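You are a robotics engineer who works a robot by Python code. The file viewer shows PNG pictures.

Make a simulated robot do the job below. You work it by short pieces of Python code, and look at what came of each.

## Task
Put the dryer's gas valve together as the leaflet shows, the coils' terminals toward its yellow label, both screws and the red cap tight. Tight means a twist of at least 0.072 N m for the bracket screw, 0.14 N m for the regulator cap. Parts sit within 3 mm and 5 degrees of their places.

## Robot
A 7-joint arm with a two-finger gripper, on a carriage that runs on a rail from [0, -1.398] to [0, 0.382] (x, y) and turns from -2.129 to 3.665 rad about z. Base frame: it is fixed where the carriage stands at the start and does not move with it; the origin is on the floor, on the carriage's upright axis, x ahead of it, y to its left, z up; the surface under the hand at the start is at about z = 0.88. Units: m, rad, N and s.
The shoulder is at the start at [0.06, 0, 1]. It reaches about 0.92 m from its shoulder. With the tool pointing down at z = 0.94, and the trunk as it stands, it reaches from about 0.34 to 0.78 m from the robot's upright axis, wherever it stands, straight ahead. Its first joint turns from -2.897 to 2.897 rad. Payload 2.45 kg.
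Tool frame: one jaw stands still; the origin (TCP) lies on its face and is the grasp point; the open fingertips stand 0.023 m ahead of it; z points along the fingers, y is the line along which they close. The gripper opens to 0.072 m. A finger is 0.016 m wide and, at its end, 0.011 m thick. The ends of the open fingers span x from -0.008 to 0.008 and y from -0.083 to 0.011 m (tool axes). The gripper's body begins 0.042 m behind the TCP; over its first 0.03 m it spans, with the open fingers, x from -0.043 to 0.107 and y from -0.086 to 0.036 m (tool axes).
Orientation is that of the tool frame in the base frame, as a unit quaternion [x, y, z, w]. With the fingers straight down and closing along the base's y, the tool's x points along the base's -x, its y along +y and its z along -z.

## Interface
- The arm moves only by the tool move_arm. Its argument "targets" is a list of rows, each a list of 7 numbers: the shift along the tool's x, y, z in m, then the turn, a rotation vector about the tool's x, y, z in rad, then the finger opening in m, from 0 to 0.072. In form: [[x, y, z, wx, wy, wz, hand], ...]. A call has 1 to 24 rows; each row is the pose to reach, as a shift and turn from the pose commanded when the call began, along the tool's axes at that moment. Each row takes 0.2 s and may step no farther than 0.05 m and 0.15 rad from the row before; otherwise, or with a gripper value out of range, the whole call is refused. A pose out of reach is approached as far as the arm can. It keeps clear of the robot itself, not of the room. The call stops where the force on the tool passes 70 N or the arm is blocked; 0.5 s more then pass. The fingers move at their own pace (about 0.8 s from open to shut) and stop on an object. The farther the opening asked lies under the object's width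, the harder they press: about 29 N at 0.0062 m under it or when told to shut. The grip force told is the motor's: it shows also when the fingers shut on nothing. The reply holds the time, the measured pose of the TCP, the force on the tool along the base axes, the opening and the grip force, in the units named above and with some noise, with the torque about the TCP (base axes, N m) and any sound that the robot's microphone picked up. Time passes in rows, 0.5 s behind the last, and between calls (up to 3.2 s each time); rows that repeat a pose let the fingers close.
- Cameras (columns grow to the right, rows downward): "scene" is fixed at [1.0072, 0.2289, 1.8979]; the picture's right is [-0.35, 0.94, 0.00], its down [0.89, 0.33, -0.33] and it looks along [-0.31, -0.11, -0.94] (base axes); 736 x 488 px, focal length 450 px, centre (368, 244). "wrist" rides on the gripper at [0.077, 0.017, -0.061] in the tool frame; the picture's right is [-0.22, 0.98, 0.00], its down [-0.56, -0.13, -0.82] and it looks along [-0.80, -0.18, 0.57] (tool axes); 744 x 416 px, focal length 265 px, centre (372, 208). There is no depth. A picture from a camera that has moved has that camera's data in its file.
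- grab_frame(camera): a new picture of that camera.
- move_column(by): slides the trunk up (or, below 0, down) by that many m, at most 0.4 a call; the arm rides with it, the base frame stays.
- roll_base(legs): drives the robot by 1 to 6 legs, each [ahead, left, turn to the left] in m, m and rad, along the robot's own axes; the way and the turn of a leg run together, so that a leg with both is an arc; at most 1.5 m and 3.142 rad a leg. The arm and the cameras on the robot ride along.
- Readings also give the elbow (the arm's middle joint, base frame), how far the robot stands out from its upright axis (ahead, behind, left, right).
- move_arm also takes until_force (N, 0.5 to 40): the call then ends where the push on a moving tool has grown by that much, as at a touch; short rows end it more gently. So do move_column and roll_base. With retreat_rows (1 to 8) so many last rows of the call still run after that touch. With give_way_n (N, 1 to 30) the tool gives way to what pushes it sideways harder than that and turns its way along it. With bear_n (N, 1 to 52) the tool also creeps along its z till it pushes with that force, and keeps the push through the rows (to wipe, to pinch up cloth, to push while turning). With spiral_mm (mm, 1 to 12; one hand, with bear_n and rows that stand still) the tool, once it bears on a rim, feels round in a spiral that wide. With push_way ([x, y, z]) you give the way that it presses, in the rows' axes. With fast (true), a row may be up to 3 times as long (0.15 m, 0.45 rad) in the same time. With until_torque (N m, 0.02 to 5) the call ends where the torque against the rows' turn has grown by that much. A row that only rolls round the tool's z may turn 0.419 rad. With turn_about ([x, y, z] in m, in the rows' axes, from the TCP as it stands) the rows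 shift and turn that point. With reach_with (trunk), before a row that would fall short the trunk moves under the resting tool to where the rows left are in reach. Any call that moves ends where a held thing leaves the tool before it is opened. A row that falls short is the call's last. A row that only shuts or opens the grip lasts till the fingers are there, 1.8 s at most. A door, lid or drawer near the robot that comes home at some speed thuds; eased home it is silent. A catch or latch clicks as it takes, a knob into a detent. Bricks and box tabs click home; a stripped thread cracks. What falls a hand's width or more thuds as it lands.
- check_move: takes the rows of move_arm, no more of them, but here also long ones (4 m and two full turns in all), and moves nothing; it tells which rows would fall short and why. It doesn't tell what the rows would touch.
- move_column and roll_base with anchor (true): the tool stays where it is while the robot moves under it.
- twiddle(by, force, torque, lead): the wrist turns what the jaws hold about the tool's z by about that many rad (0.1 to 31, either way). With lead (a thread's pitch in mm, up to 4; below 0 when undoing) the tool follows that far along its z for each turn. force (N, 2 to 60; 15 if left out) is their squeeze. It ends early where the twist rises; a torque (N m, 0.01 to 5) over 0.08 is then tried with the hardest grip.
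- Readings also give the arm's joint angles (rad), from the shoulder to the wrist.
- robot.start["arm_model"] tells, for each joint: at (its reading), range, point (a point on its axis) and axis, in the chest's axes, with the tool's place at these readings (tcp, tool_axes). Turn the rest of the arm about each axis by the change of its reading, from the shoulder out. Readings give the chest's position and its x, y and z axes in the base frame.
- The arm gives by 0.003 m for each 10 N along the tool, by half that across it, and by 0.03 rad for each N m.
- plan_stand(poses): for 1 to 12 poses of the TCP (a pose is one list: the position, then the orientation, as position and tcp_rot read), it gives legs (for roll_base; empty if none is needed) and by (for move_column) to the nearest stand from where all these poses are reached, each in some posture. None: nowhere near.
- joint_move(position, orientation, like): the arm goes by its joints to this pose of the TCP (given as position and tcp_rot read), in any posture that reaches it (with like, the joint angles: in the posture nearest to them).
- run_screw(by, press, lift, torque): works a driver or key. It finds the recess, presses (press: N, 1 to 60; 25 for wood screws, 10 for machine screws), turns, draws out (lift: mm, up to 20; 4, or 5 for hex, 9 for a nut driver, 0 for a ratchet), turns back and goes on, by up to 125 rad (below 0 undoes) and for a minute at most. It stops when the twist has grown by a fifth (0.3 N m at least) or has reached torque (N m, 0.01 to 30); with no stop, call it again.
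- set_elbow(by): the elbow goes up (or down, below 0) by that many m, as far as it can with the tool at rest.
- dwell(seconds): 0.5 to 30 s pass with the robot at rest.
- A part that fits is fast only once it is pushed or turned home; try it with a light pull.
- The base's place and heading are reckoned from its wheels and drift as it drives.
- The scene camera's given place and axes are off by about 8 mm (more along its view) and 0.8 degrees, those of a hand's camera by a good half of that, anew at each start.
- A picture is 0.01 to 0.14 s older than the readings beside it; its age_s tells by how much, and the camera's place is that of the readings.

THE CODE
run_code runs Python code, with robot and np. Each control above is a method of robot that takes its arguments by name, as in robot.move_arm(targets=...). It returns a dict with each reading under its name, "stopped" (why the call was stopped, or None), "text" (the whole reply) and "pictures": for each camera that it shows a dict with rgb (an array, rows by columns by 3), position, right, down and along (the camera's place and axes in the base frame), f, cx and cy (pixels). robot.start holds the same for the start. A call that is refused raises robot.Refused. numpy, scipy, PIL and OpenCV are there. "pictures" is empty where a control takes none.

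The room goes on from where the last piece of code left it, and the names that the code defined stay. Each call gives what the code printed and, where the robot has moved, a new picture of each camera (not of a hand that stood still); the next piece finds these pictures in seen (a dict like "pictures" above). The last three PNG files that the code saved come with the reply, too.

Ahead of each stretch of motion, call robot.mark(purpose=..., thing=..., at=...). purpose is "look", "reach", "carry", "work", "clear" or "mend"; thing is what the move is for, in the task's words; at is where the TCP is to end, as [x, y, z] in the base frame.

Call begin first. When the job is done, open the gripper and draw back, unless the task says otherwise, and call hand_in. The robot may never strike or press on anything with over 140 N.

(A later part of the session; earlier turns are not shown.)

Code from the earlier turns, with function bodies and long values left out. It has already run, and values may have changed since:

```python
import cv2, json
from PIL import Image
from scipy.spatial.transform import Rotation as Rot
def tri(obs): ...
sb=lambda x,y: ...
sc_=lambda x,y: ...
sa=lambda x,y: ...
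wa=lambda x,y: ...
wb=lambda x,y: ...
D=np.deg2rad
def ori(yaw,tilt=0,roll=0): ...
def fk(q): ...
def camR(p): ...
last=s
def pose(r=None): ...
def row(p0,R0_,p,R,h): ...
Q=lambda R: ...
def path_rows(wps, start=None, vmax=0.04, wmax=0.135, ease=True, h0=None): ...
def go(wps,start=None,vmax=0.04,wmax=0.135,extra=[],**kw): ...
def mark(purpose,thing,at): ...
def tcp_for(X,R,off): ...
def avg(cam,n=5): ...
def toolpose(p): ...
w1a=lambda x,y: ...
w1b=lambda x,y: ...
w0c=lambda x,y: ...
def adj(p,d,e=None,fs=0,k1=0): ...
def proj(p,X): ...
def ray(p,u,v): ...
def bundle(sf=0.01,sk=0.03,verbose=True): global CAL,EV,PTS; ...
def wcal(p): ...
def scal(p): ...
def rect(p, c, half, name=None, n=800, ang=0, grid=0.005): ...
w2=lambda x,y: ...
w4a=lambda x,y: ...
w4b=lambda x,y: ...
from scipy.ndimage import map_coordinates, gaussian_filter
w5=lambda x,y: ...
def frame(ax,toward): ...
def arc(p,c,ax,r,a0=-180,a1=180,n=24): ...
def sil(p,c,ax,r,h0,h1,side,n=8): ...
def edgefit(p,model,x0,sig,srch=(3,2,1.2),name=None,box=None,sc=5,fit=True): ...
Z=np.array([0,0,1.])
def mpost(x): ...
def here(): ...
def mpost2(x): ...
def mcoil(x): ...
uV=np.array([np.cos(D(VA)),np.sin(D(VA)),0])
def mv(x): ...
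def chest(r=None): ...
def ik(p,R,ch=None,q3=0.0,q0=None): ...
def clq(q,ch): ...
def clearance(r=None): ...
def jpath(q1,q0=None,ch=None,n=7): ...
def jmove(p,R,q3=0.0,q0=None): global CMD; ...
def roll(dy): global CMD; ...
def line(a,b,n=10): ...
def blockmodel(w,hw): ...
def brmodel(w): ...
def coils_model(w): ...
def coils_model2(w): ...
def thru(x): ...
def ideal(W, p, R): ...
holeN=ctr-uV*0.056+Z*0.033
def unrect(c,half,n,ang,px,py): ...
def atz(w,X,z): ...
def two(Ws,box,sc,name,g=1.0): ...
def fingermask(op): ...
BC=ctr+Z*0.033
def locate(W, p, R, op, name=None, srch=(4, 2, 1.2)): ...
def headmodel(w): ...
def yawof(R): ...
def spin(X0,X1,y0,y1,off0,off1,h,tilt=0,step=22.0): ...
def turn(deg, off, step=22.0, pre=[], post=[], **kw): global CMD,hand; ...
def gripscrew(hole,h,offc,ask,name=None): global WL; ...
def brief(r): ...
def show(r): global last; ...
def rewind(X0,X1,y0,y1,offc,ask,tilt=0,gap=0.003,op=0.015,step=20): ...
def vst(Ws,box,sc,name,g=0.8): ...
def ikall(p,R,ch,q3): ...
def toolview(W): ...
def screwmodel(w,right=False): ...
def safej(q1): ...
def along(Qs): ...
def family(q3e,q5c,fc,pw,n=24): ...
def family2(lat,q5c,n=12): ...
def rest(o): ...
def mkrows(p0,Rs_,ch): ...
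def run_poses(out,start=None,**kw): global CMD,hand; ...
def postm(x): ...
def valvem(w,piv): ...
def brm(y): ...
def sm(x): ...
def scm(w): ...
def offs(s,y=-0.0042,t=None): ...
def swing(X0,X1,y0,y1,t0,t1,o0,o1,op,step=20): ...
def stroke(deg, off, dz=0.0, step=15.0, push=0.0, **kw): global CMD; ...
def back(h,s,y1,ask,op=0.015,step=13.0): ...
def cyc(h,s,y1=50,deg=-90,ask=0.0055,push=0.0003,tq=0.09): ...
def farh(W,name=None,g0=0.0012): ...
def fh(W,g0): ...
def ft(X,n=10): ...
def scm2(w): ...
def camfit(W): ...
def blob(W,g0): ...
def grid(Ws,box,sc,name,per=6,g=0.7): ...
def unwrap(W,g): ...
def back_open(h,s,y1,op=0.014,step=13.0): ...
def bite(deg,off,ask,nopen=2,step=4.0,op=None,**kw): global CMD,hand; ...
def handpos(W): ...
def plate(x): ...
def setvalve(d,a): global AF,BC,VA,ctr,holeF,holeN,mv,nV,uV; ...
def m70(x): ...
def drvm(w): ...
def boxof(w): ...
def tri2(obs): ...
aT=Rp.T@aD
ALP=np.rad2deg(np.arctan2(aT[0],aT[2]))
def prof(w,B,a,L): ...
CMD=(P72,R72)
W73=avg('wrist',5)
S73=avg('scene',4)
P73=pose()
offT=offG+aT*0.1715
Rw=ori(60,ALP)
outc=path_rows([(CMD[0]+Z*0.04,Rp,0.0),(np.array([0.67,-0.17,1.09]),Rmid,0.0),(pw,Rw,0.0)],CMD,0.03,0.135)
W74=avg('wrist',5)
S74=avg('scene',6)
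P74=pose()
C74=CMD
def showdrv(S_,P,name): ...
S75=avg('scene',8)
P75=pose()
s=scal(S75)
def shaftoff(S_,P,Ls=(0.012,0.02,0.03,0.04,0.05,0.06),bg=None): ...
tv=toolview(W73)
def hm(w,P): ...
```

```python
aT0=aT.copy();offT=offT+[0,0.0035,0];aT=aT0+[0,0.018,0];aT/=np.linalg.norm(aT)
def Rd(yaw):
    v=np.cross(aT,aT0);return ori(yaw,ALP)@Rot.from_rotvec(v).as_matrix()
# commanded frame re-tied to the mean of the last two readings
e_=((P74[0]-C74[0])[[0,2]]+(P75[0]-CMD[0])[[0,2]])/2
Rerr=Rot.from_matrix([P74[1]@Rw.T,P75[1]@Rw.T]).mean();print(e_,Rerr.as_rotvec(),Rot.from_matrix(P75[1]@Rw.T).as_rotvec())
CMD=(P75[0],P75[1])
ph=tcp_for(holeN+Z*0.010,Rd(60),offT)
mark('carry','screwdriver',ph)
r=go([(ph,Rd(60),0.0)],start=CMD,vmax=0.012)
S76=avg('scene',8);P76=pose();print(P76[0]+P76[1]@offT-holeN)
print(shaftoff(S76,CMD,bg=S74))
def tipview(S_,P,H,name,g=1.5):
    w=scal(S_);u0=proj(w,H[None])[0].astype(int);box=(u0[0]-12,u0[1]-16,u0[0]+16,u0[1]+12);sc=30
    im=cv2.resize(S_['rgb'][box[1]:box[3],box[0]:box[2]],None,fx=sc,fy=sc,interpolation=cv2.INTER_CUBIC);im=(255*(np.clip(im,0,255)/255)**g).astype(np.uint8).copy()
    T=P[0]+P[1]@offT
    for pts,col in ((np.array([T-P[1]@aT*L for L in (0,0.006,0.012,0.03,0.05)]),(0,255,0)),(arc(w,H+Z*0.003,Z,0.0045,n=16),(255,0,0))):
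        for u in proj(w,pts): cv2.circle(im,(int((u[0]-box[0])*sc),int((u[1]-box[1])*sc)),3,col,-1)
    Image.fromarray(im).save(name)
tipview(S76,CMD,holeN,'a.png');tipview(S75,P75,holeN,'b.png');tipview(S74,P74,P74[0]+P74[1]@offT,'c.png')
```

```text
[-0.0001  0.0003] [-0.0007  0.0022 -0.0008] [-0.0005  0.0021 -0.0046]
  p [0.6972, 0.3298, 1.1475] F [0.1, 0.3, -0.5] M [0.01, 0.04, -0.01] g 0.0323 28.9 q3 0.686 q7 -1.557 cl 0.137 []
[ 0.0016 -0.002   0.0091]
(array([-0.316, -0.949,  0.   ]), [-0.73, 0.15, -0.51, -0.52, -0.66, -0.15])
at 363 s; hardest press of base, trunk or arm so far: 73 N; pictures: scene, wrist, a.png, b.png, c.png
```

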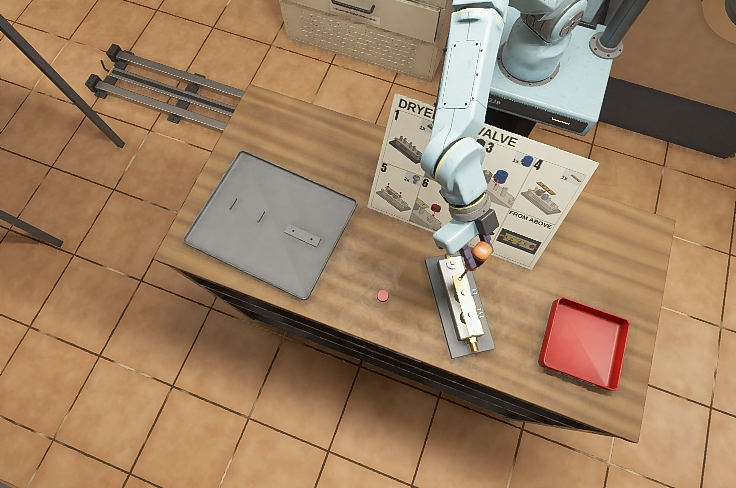

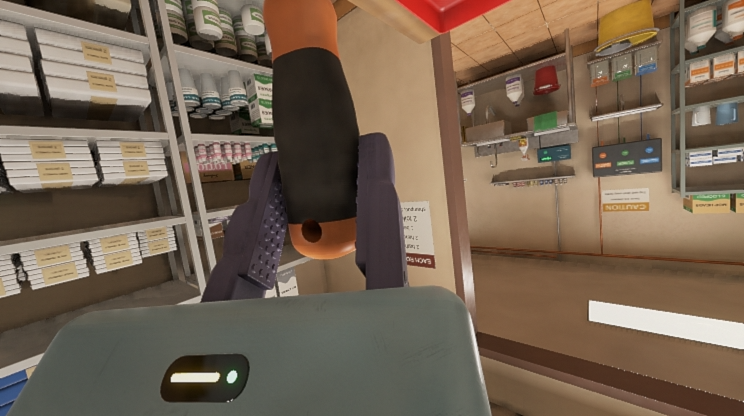

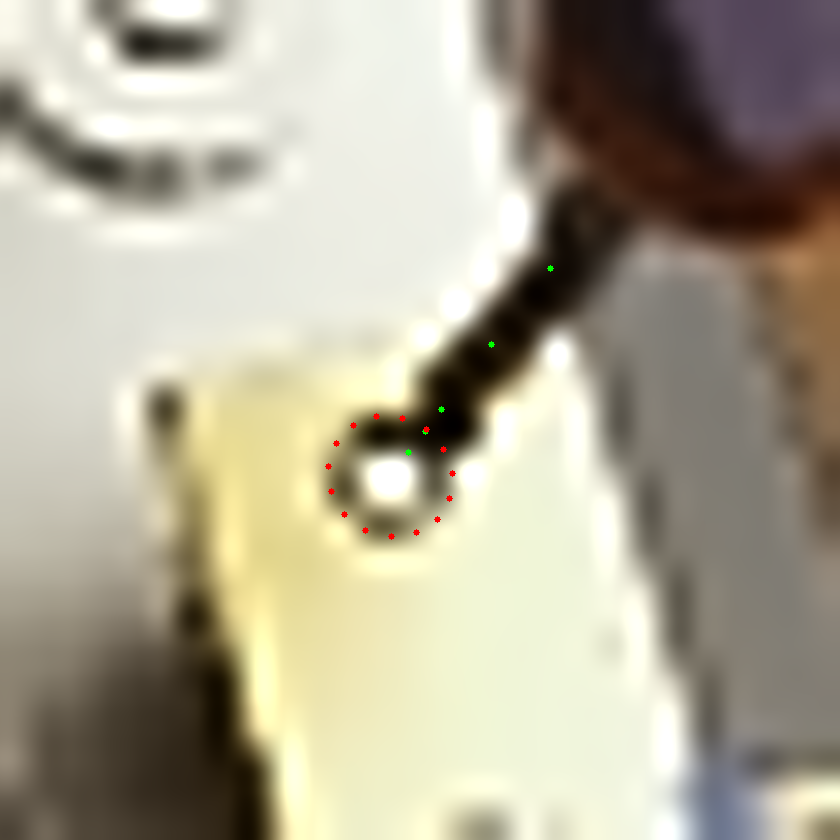

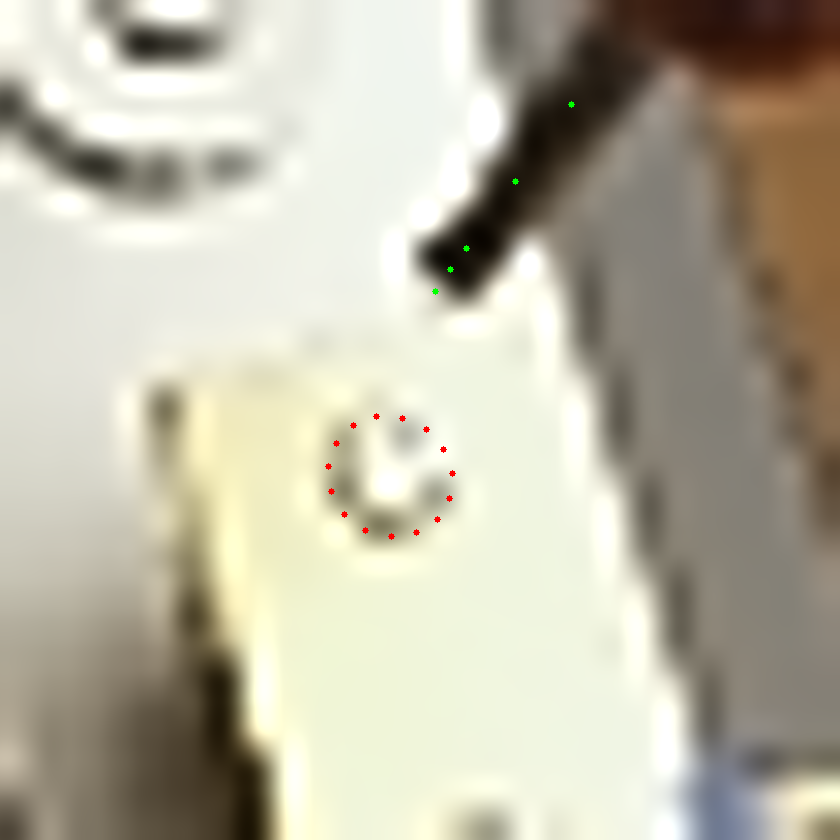

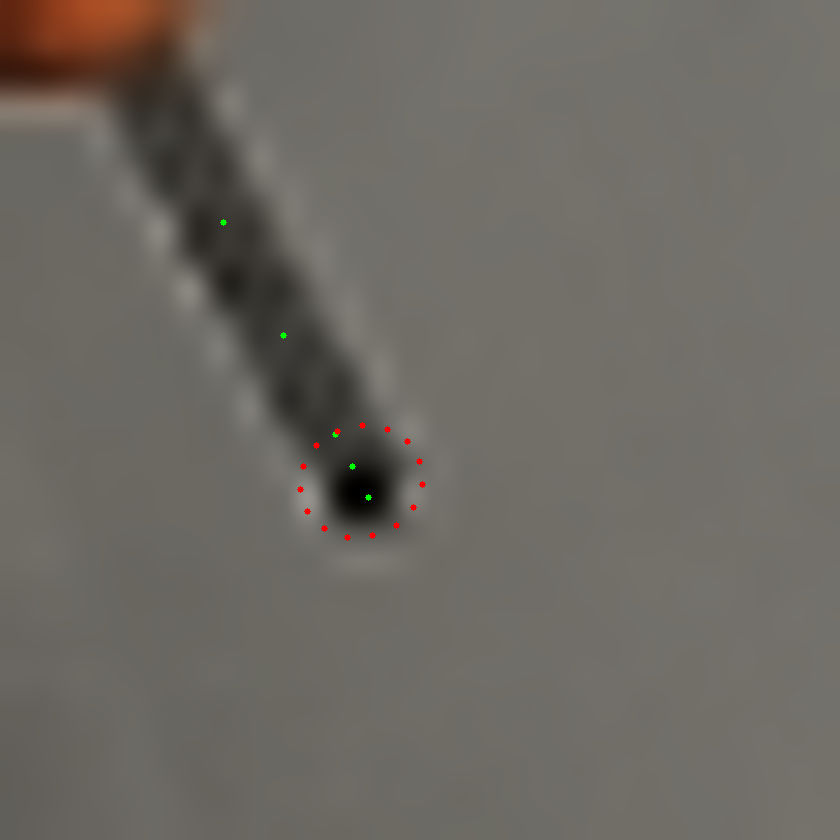

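```python
AN=holeN+[-0.0001,-0.0004,0]
mark('work','near bracket screw',tcp_for(AN+Z*0.001,Rd(60),offT))
C0=CMD
r=run_poses([(tcp_for(AN+Z*z,Rd(60),offT),Rd(60),0.0) for z in np.arange(0.0085,-0.0041,-0.0014)],start=CMD,until_force=6)
S77=avg('scene',8);W77=avg('wrist',4);P77=pose();print(P77[0]+P77[1]@offT-holeN)
print(shaftoff(S77,P77,bg=S74))
tipview(S77,P77,holeN,'a.png')
two([W74,W77],(220,0,420,280),3,'b.png')
```

```text
p [0.6953, 0.33, 1.1417] F [-0.2, 0.8, 0.1] M [-0.08, 0.09, -0.02] g 0.0323 29.5 q3 0.686 q7 -1.559 cl 0.133 ["stopped in row 8: the force on the tool changed by as much as was asked; the commanded pose now lies on the row's line, as far along as the tool got"]
STOPPED
[-0.0007 -0.002   0.0033]
(array([-0.321, -0.947,  0.004]), [-1.89, -1.96, -2.16, -2.44, -2.65, -2.32])
at 365 s; hardest press of base, trunk or arm so far: 73 N; pictures: scene, wrist, a.png, b.png
```

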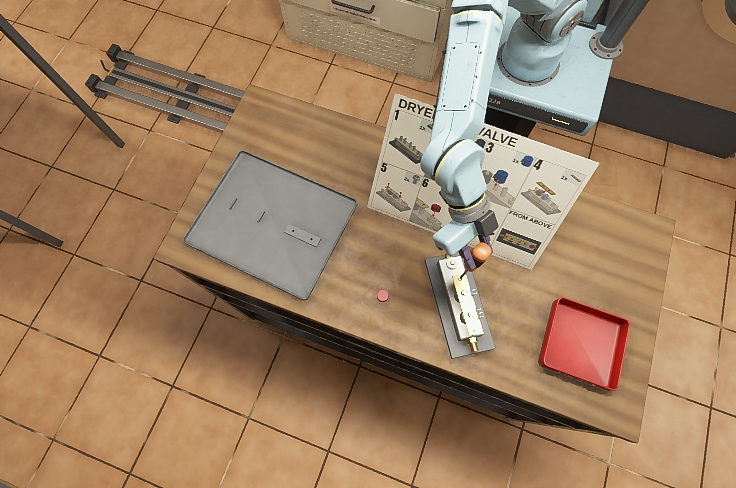

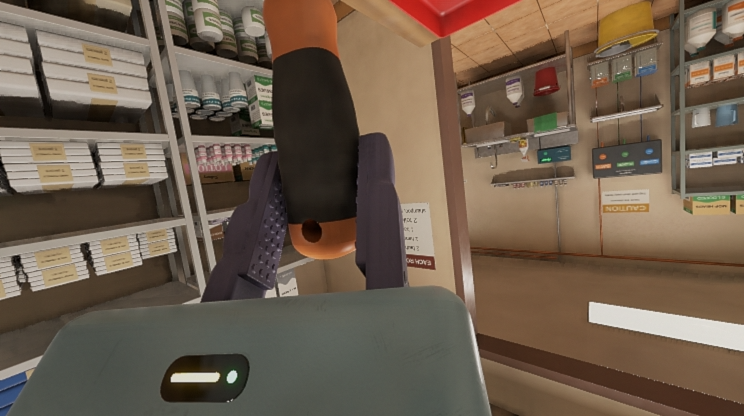

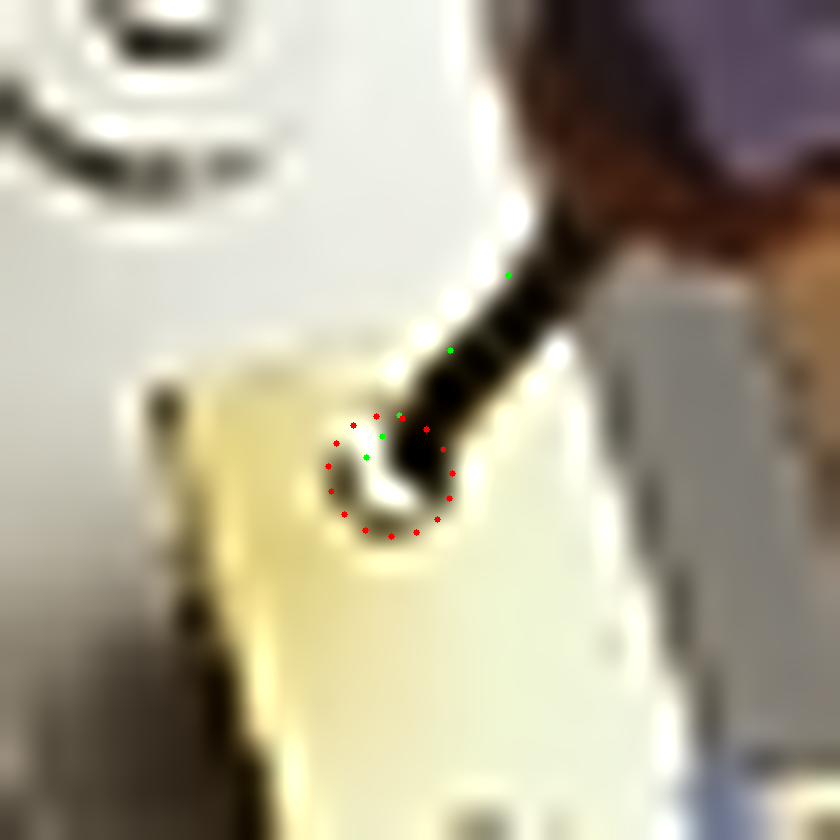

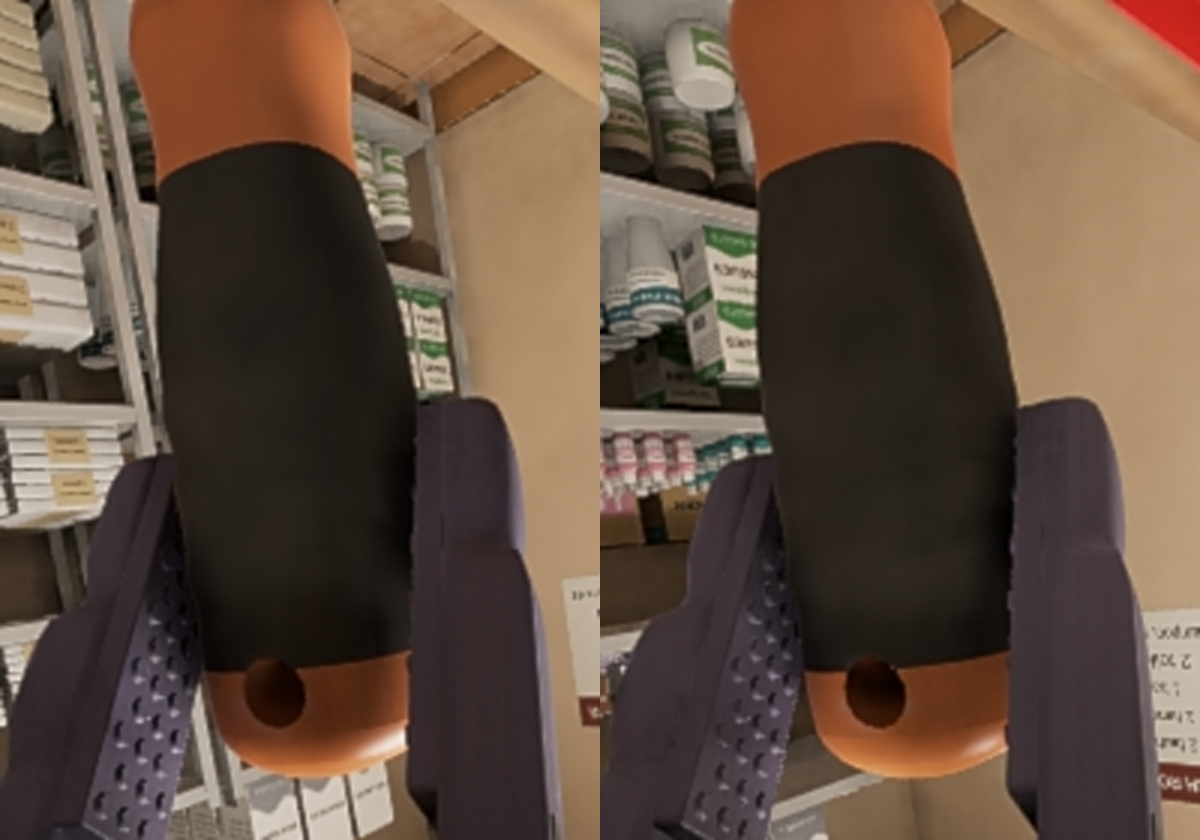

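```python
def dyaw(R): return yawof(R@Rd(0).T@ori(0,ALP))
def drive(deg,tq,press=10,step=4.0,still=3):
    global CMD
    p0,Rs_=CMD;ax=Rs_.T@Z;n_=max(1,int(np.ceil(abs(deg)/step-1e-9)));z0=pose()[0][2]
    rows=[[0,0,0,0,0,0,0.0]]*still+[[0,0,0,*[float(v) for v in ax*D(deg)*f],0.0] for f in np.linspace(0,1,n_+1)[1:]]
    r=robot.move_arm(targets=rows,turn_about=[float(v) for v in offT],bear_n=press,push_way=[float(v) for v in -ax],until_torque=tq);show(r);d=deg
    if r['stopped']:
        d=(dyaw(pose()[1])-dyaw(Rs_)-deg/2+180)%360-180+deg/2;print('STOPPED after',d,r['stopped'])
    X=p0+Rs_@offT;Rn=Rot.from_euler('z',D(d)).as_matrix()@Rs_;CMD=(X-Rn@offT,Rn)
    P=pose();T=P[0]+P[1]@offT;print('tip',T,'M axis',(np.array(r['moment'])-np.cross(T-P[0],r['force'])).round(3));return r
CMD=(tcp_for(AN+Z*0.0028,Rd(60),offT),Rd(60))
r=drive(-84,0.14)
S78=avg('scene',8);W78=avg('wrist',4);P78=pose()
tipview(S78,P78,holeN,'a.png')
two([W77,W78],(220,0,420,280),3,'b.png',0.7)
print(last['text'])
```

```text
p [0.7134, 0.3471, 1.1419] F [-0.5, 1.0, 9.8] M [0.0, 0.12, 0.04] g 0.0323 29.0 q3 -0.798 q7 0.173 cl 0.12 []
tip [0.7142 0.3281 0.9625] M axis [0.007 0.038 0.049]
t: 370.0
position: [0.7134, 0.3471, 1.1419]
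tcp_rot: [0.19, 0.915, -0.084, 0.346]
force: [-0.5, 1.0, 9.8]
moment: [0.0, 0.12, 0.04]
grip_width: 0.0323
grip_force: 29.0
joint angles: [-0.618, 0.707, -0.798, 1.553, 0.187, 0.466, 0.173]
elbow: [0.3057, 0.473, 1.39]
joints allow a turn about the tool's z of: [3.665, -4.014]
trunk travel left (down, up): [-0.581, 0.009]
robot x, y, heading: [-0.0011, 0.3305, 0.006]
stands out: [0.737, 0.228, 0.263, 1.937]
chest position: [-0.0013, 0.3289, 1.0969]
chest axes: [[1.0, 0.0, 0.0007], [0.0, 1.0, -0.0004], [-0.0007, 0.0004, 1.0]]
hardest press of base, trunk or arm so far: 73 N
stops so far: 1
at 370 s; hardest press of base, trunk or arm so far: 73 N; pictures: scene, wrist, a.png, b.png
```

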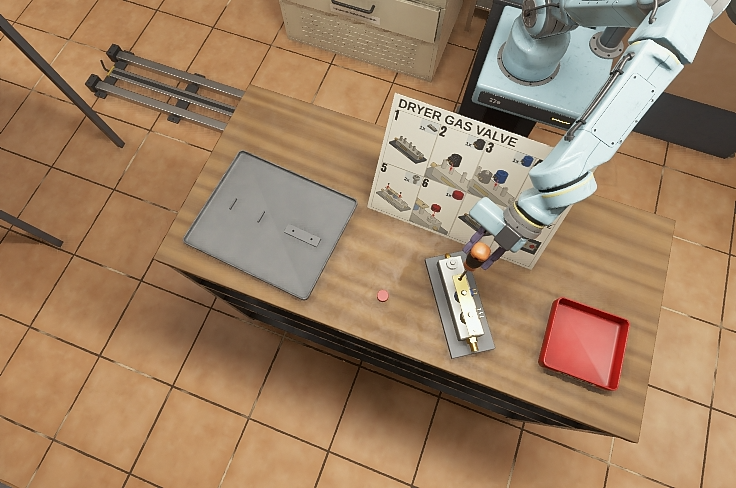

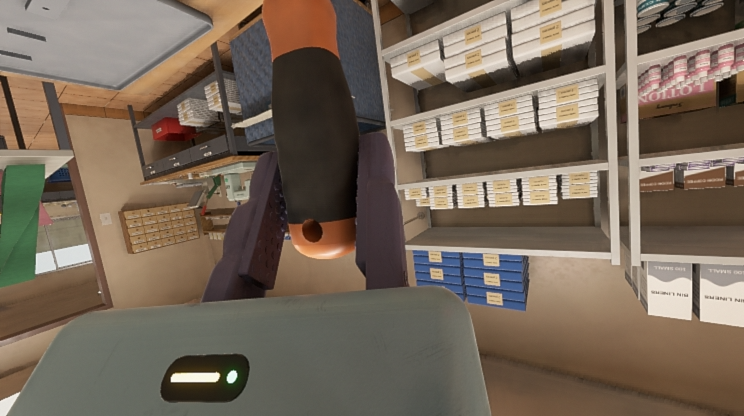

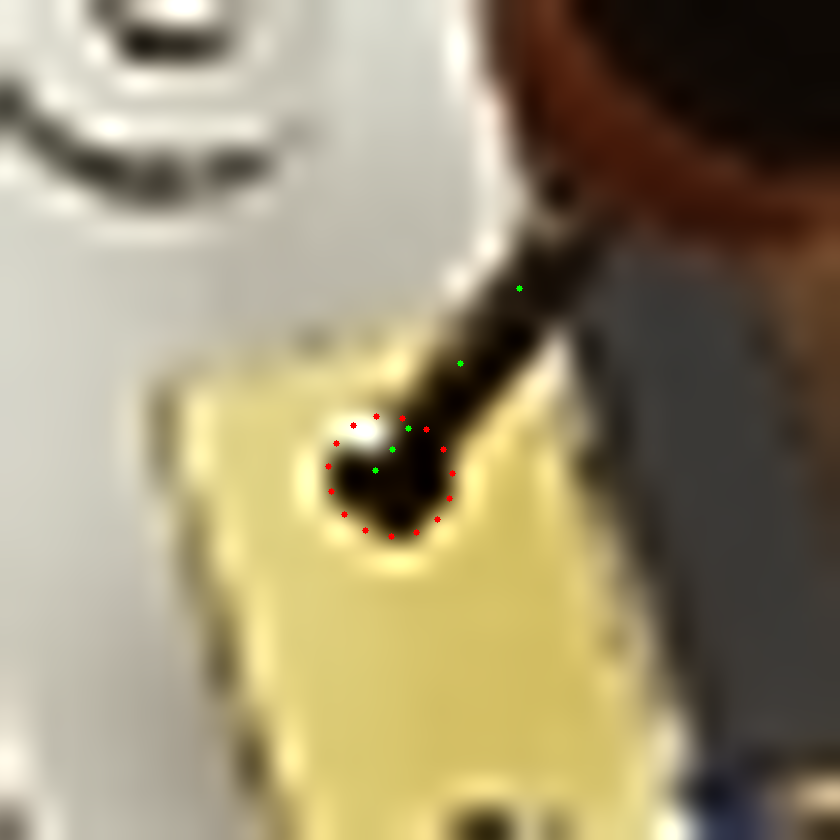

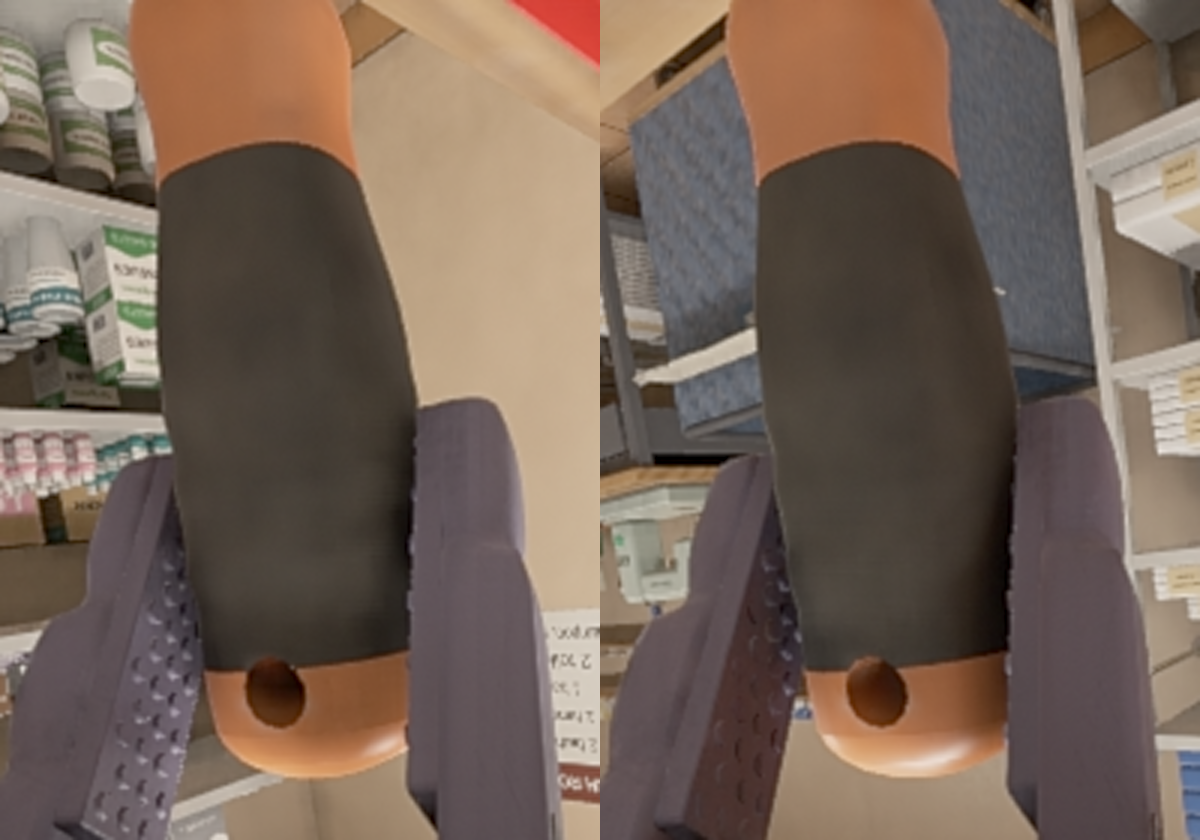

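```python
for y_ in (-24,-40,-55,-70):
    for q3 in (-0.8,-1.0,-1.2,-1.4):
        R_=Rd(y_);q,e=ik(tcp_for(AN+Z*0.002,R_,offT),R_,q3=q3);print(y_,q.round(2),round(e,4),clq(q,chest()))
ims=[]
for k,u in (('W10',(75,249)),('W9',(105,204)),('W40',(287,132)),('W13',(636,290))):
    ims.append(dict(rgb=globals()[k]['rgb'][u[1]-17:u[1]+17,u[0]-24:u[0]+20].astype(np.float32)))
grid(ims,(0,0,44,34),14,'a.png',2,0.6)
```

```text
-24 [-0.61  0.71 -0.8   1.54  0.2   0.48  0.15] 0.0 0.122
-24 [-0.71  0.79 -1.    1.54  0.53  0.55 -0.12] 0.0 0.117
-24 [-0.78  0.9  -1.2   1.54  0.79  0.68 -0.36] 0.0 0.107
-24 [-0.83  1.03 -1.4   1.54  0.99  0.86 -0.54] 0.0 0.091
-40 [-0.62  0.77 -0.8   1.42 -0.17  0.69  0.64] 0.0 0.125
-40 [-0.71  0.85 -1.    1.42  0.13  0.71  0.41] 0.0 0.117
-40 [-0.77  0.95 -1.2   1.42  0.41  0.79  0.18] 0.0 0.104
-40 [-0.81  1.08 -1.4   1.42  0.65  0.92 -0.02] 0.0 0.086
-55 [-0.6   0.85 -0.8   1.27 -0.34  0.96  0.85] 0.0 0.124
-55 [-0.67  0.92 -1.    1.27 -0.09  0.97  0.69] 0.0 0.113
-55 [-0.73  1.02 -1.2   1.27  0.15  1.01  0.51] 0.0 0.098
-55 [-0.77  1.13 -1.4   1.27  0.38  1.1   0.33] 0.0 0.08
-70 [-0.55  0.93 -0.8   1.08 -0.44  1.28  0.96] 0.0 0.115
-70 [-0.61  1.   -1.    1.08 -0.24  1.28  0.84] 0.0 0.1
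-70 [-0.66  1.08 -1.2   1.08 -0.03  1.32  0.71] 0.0 0.082
-70 [-0.69  1.18 -1.4   1.08  0.17  1.38  0.56] 0.0 0.062
at 370 s; hardest press of base, trunk or arm so far: 73 N; pictures: a.png
```

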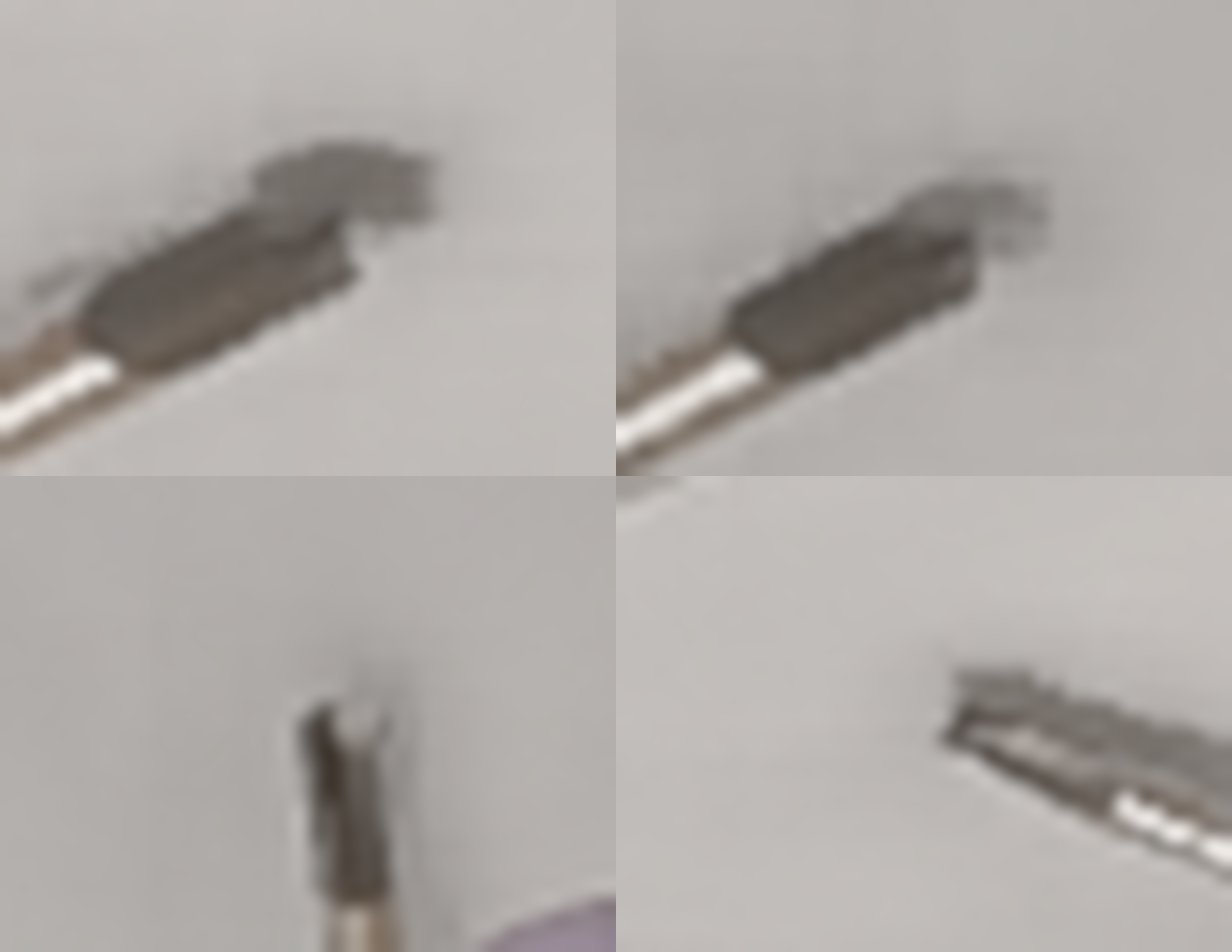

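```python
r=drive(-42,0.12,still=0)
S79=avg('scene',8);W79=avg('wrist',4);P79=pose()
tipview(S79,P79,holeN,'a.png',1.0)
two([W78,W79],(220,0,420,280),3,'b.png',0.7)
```

```text
p [0.7257, 0.3416, 1.1409] F [-0.1, 1.0, 8.0] M [0.07, 0.16, -0.02] g 0.0323 29.0 q3 -1.194 q7 0.668 cl 0.089 []
tip [0.7137 0.3285 0.9614] M axis [-0.005  0.046 -0.007]
at 373 s; hardest press of base, trunk or arm so far: 73 N; pictures: scene, wrist, a.png, b.png
```

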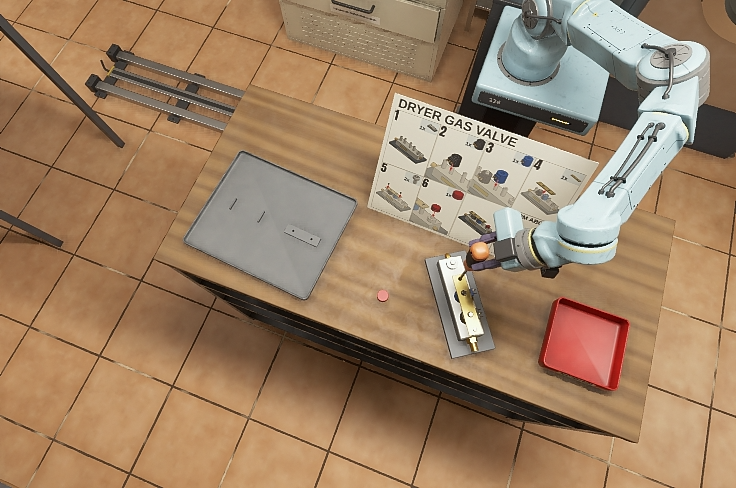

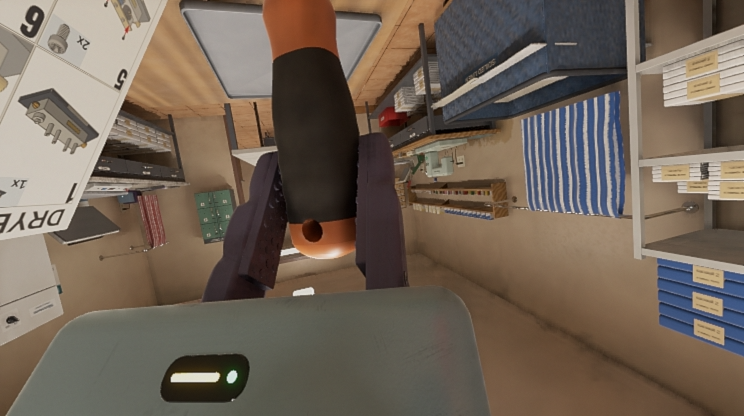

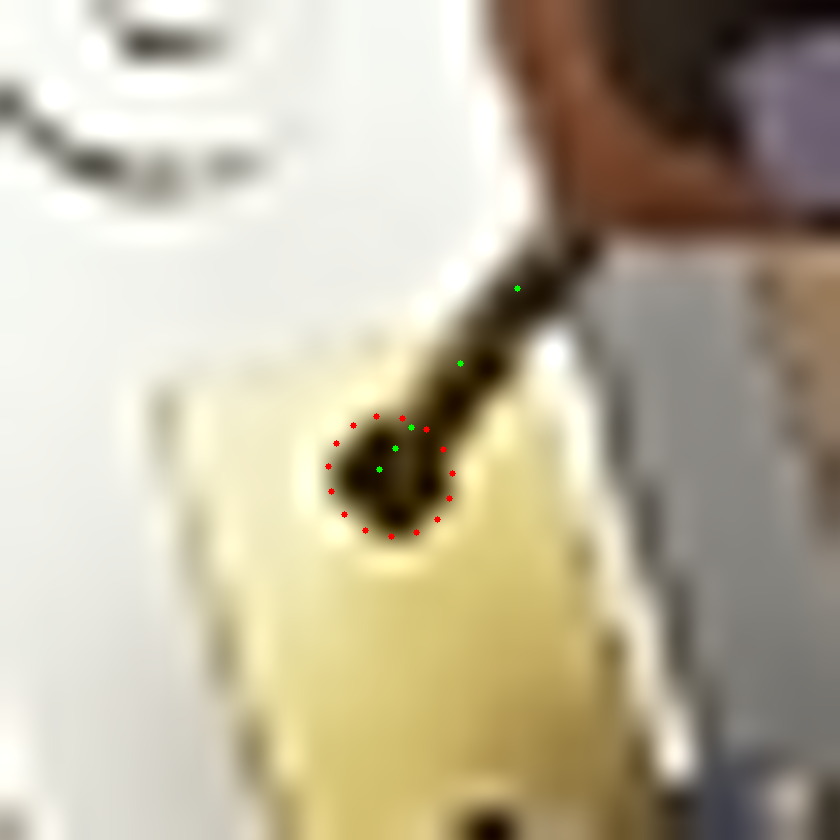

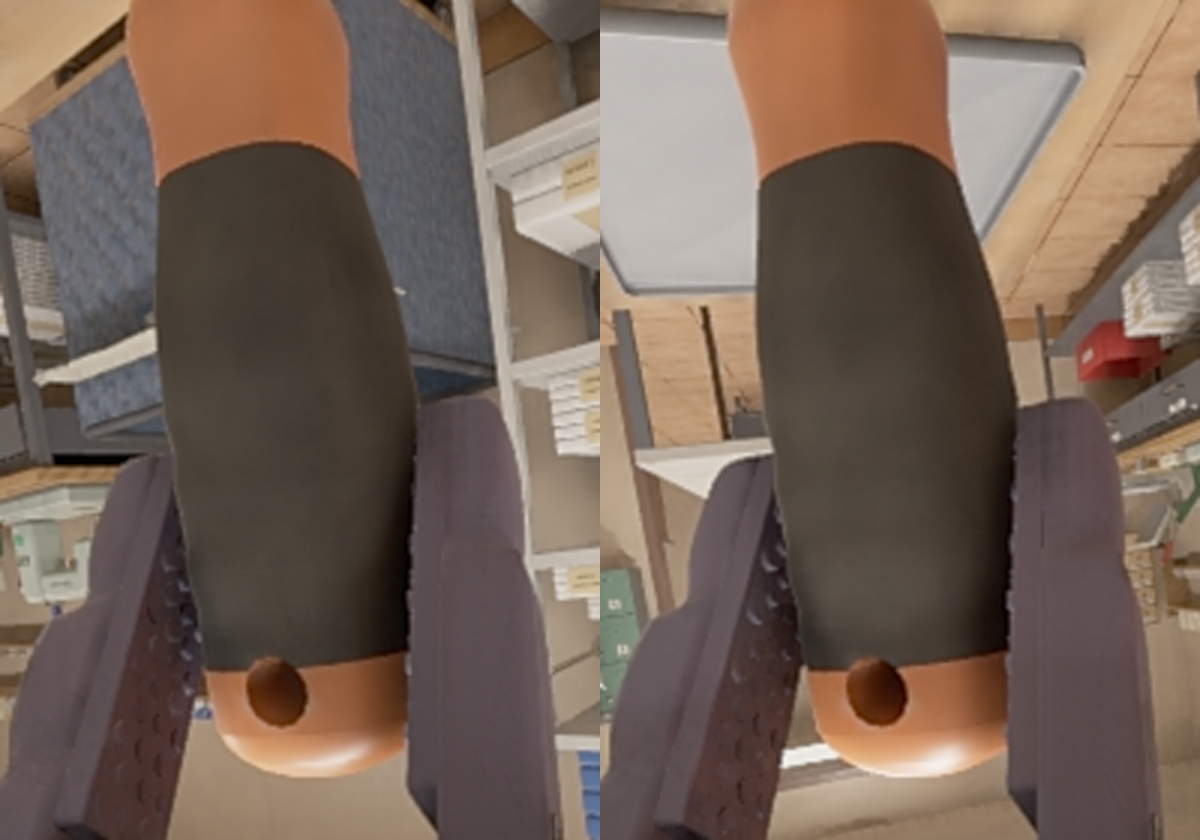

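```python
def reseat(H0,H1,y1,zc=0.0028,sunk=0.0033,lift=0.0055,step=8.4):
    global CMD
    y0=dyaw(CMD[1]);T=CMD[0]+CMD[1]@offT;CMD=(CMD[0]+Z*(H0[2]+zc-sunk-T[2]),CMD[1])
    n_=int(np.ceil(abs(y1-y0)/step));out=[(tcp_for(H0+Z*(zc+lift-0.001),Rd(y0),offT),Rd(y0),0.0)]
    for f in np.linspace(0,1,n_+1)[1:]:
        R_=Rd(y0+(y1-y0)*f);out.append((tcp_for(H0+(H1-H0)*f+Z*(zc+lift),R_,offT),R_,0.0))
    out+=[(tcp_for(H1+Z*(zc+z),R_,offT),R_,0.0) for z in (0.003,0.0)]
    return run_poses(out,start=CMD)
AN0=AN.copy();AN=holeN+[-0.0002,0.0002,0]
r=reseat(AN0,AN,60)
P=pose();print(P[0]+P[1]@offT)
r=drive(-110,0.12,step=5,still=2)
S80=avg('scene',8);W80=avg('wrist',4);P80=pose()
tipview(S80,P80,holeN,'a.png',1.0)
two([W79,W80],(220,0,420,280),3,'b.png',0.7)
```

```text
p [0.6951, 0.331, 1.1418] F [-0.4, -0.2, 4.1] M [-0.08, -0.05, -0.02] g 0.0323 28.7 q3 0.651 q7 -1.599 cl 0.133 []
[0.714  0.3292 0.9624]
  p [0.7132, 0.3459, 1.1421] F [-0.6, 0.4, -0.1] M [-0.1, 0.11, 0.02] g 0.0323 28.6 q3 -0.695 q7 0.03 cl 0.123 ['stopped in row 19: the torque grew by the amount asked; the commanded pose is now the measured one']
STOPPED after -77.83683497524737 stopped in row 19: the torque grew by the amount asked; the commanded pose is now the measured one
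tip [0.7154 0.3282 0.9626] M axis [-0.174  0.002  0.03 ]
at 382 s; hardest press of base, trunk or arm so far: 73 N; pictures: scene, wrist, a.png, b.png
```

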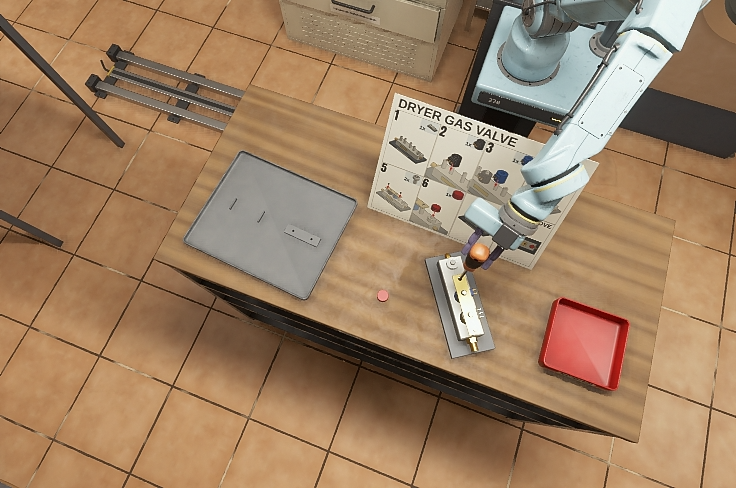

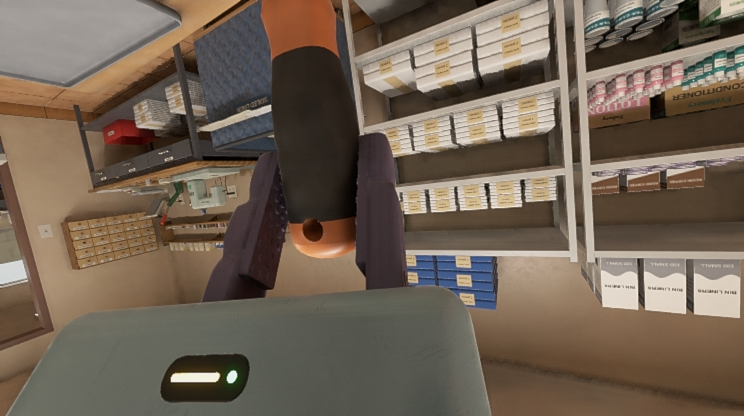

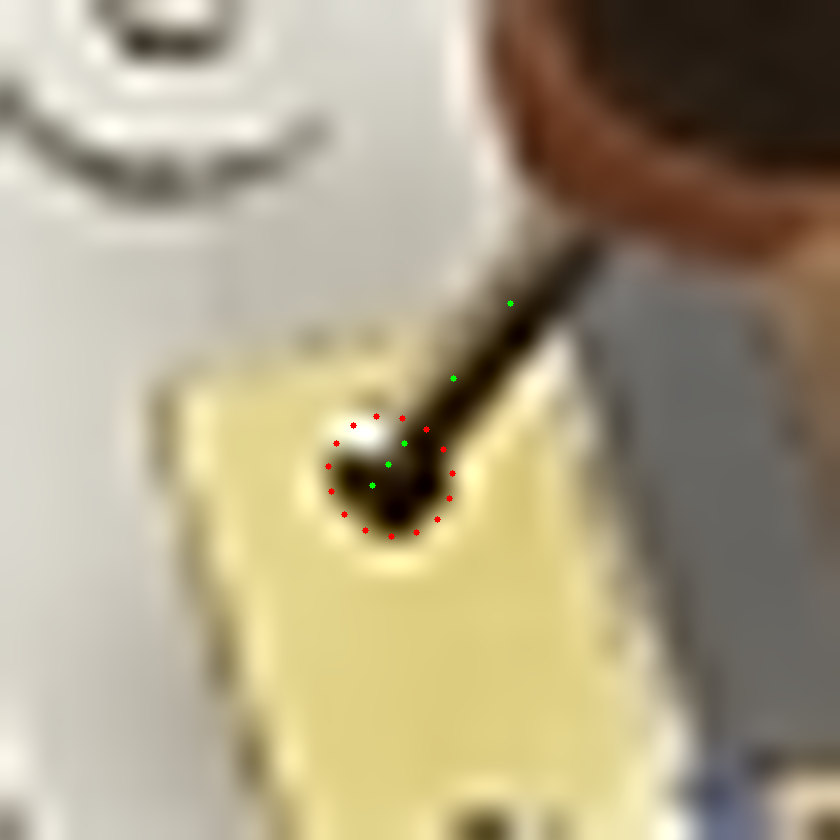

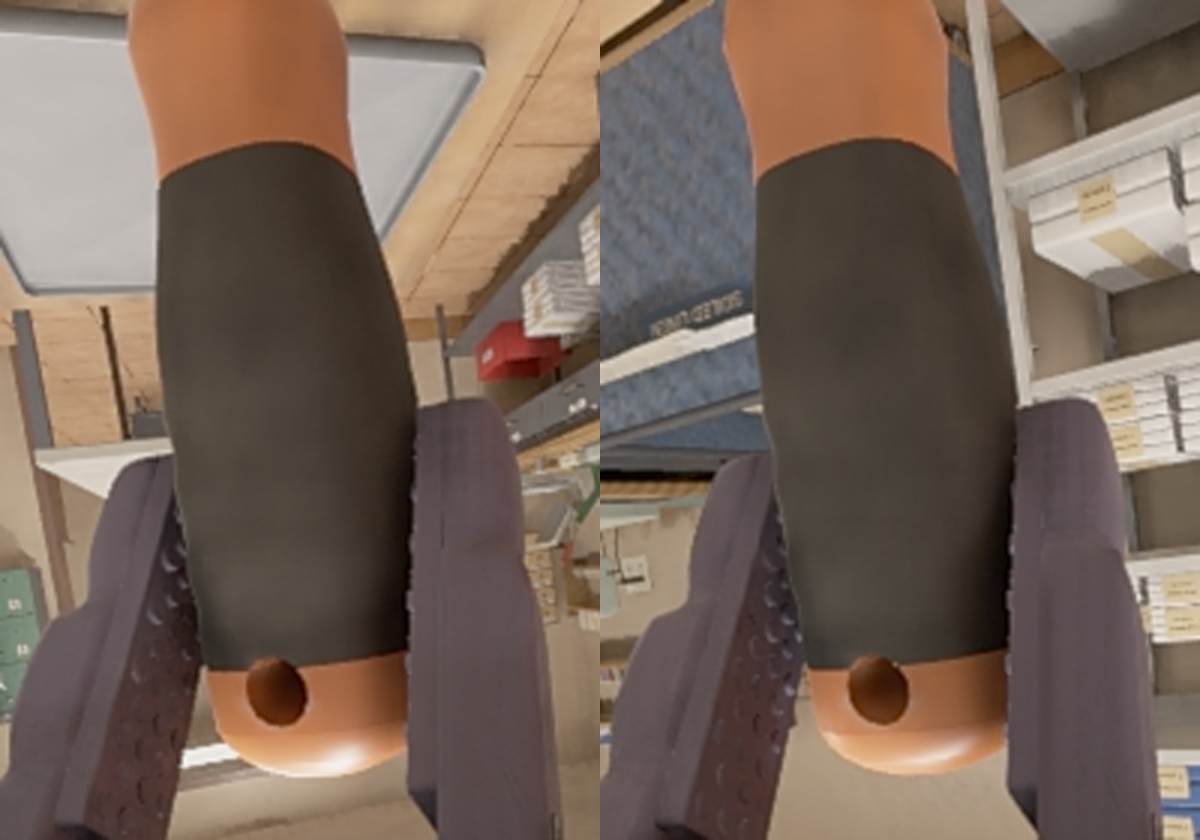

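```python
r=drive(-36,0.16,step=2.5,still=3,press=12)
W81=avg('wrist',4);P81=pose()
two([W80,W81],(220,0,420,280),3,'b.png',0.7)
print(last['text'])
```

```text
p [0.7157, 0.3473, 1.1403] F [0.0, 0.0, -0.7] M [-0.02, 0.07, 0.02] g 0.0323 28.6 q3 -0.864 q7 0.192 cl 0.123 ['stopped in row 8: the torque grew by the amount asked; the commanded pose is now the measured one']
STOPPED after -9.174292001900113 stopped in row 8: the torque grew by the amount asked; the commanded pose is now the measured one
tip [0.7146 0.329  0.9609] M axis [-0.033  0.071  0.02 ]
t: 384.5
position: [0.7157, 0.3473, 1.1403]
tcp_rot: [0.215, 0.911, -0.092, 0.341]
force: [0.0, 0.0, -0.7]
moment: [-0.02, 0.07, 0.02]
grip_width: 0.0323
grip_force: 28.6
joint angles: [-0.649, 0.745, -0.864, 1.522, 0.209, 0.524, 0.192]
elbow: [0.3117, 0.485, 1.3804]
joints allow a turn about the tool's z of: [3.665, -4.014]
trunk travel left (down, up): [-0.581, 0.009]
robot x, y, heading: [-0.0011, 0.3304, 0.006]
stands out: [0.739, 0.228, 0.263, 1.937]
chest position: [0.0, 0.3283, 1.0984]
chest axes: [[1.0, -0.0001, 0.0003], [0.0001, 1.0, 0.0001], [-0.0003, -0.0001, 1.0]]
hardest press of base, trunk or arm so far: 73 N
stops so far: 1
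stopped in row 8: the torque grew by the amount asked; the commanded pose is now the measured one
at 385 s; hardest press of base, trunk or arm so far: 73 N; pictures: scene, wrist, b.png
```

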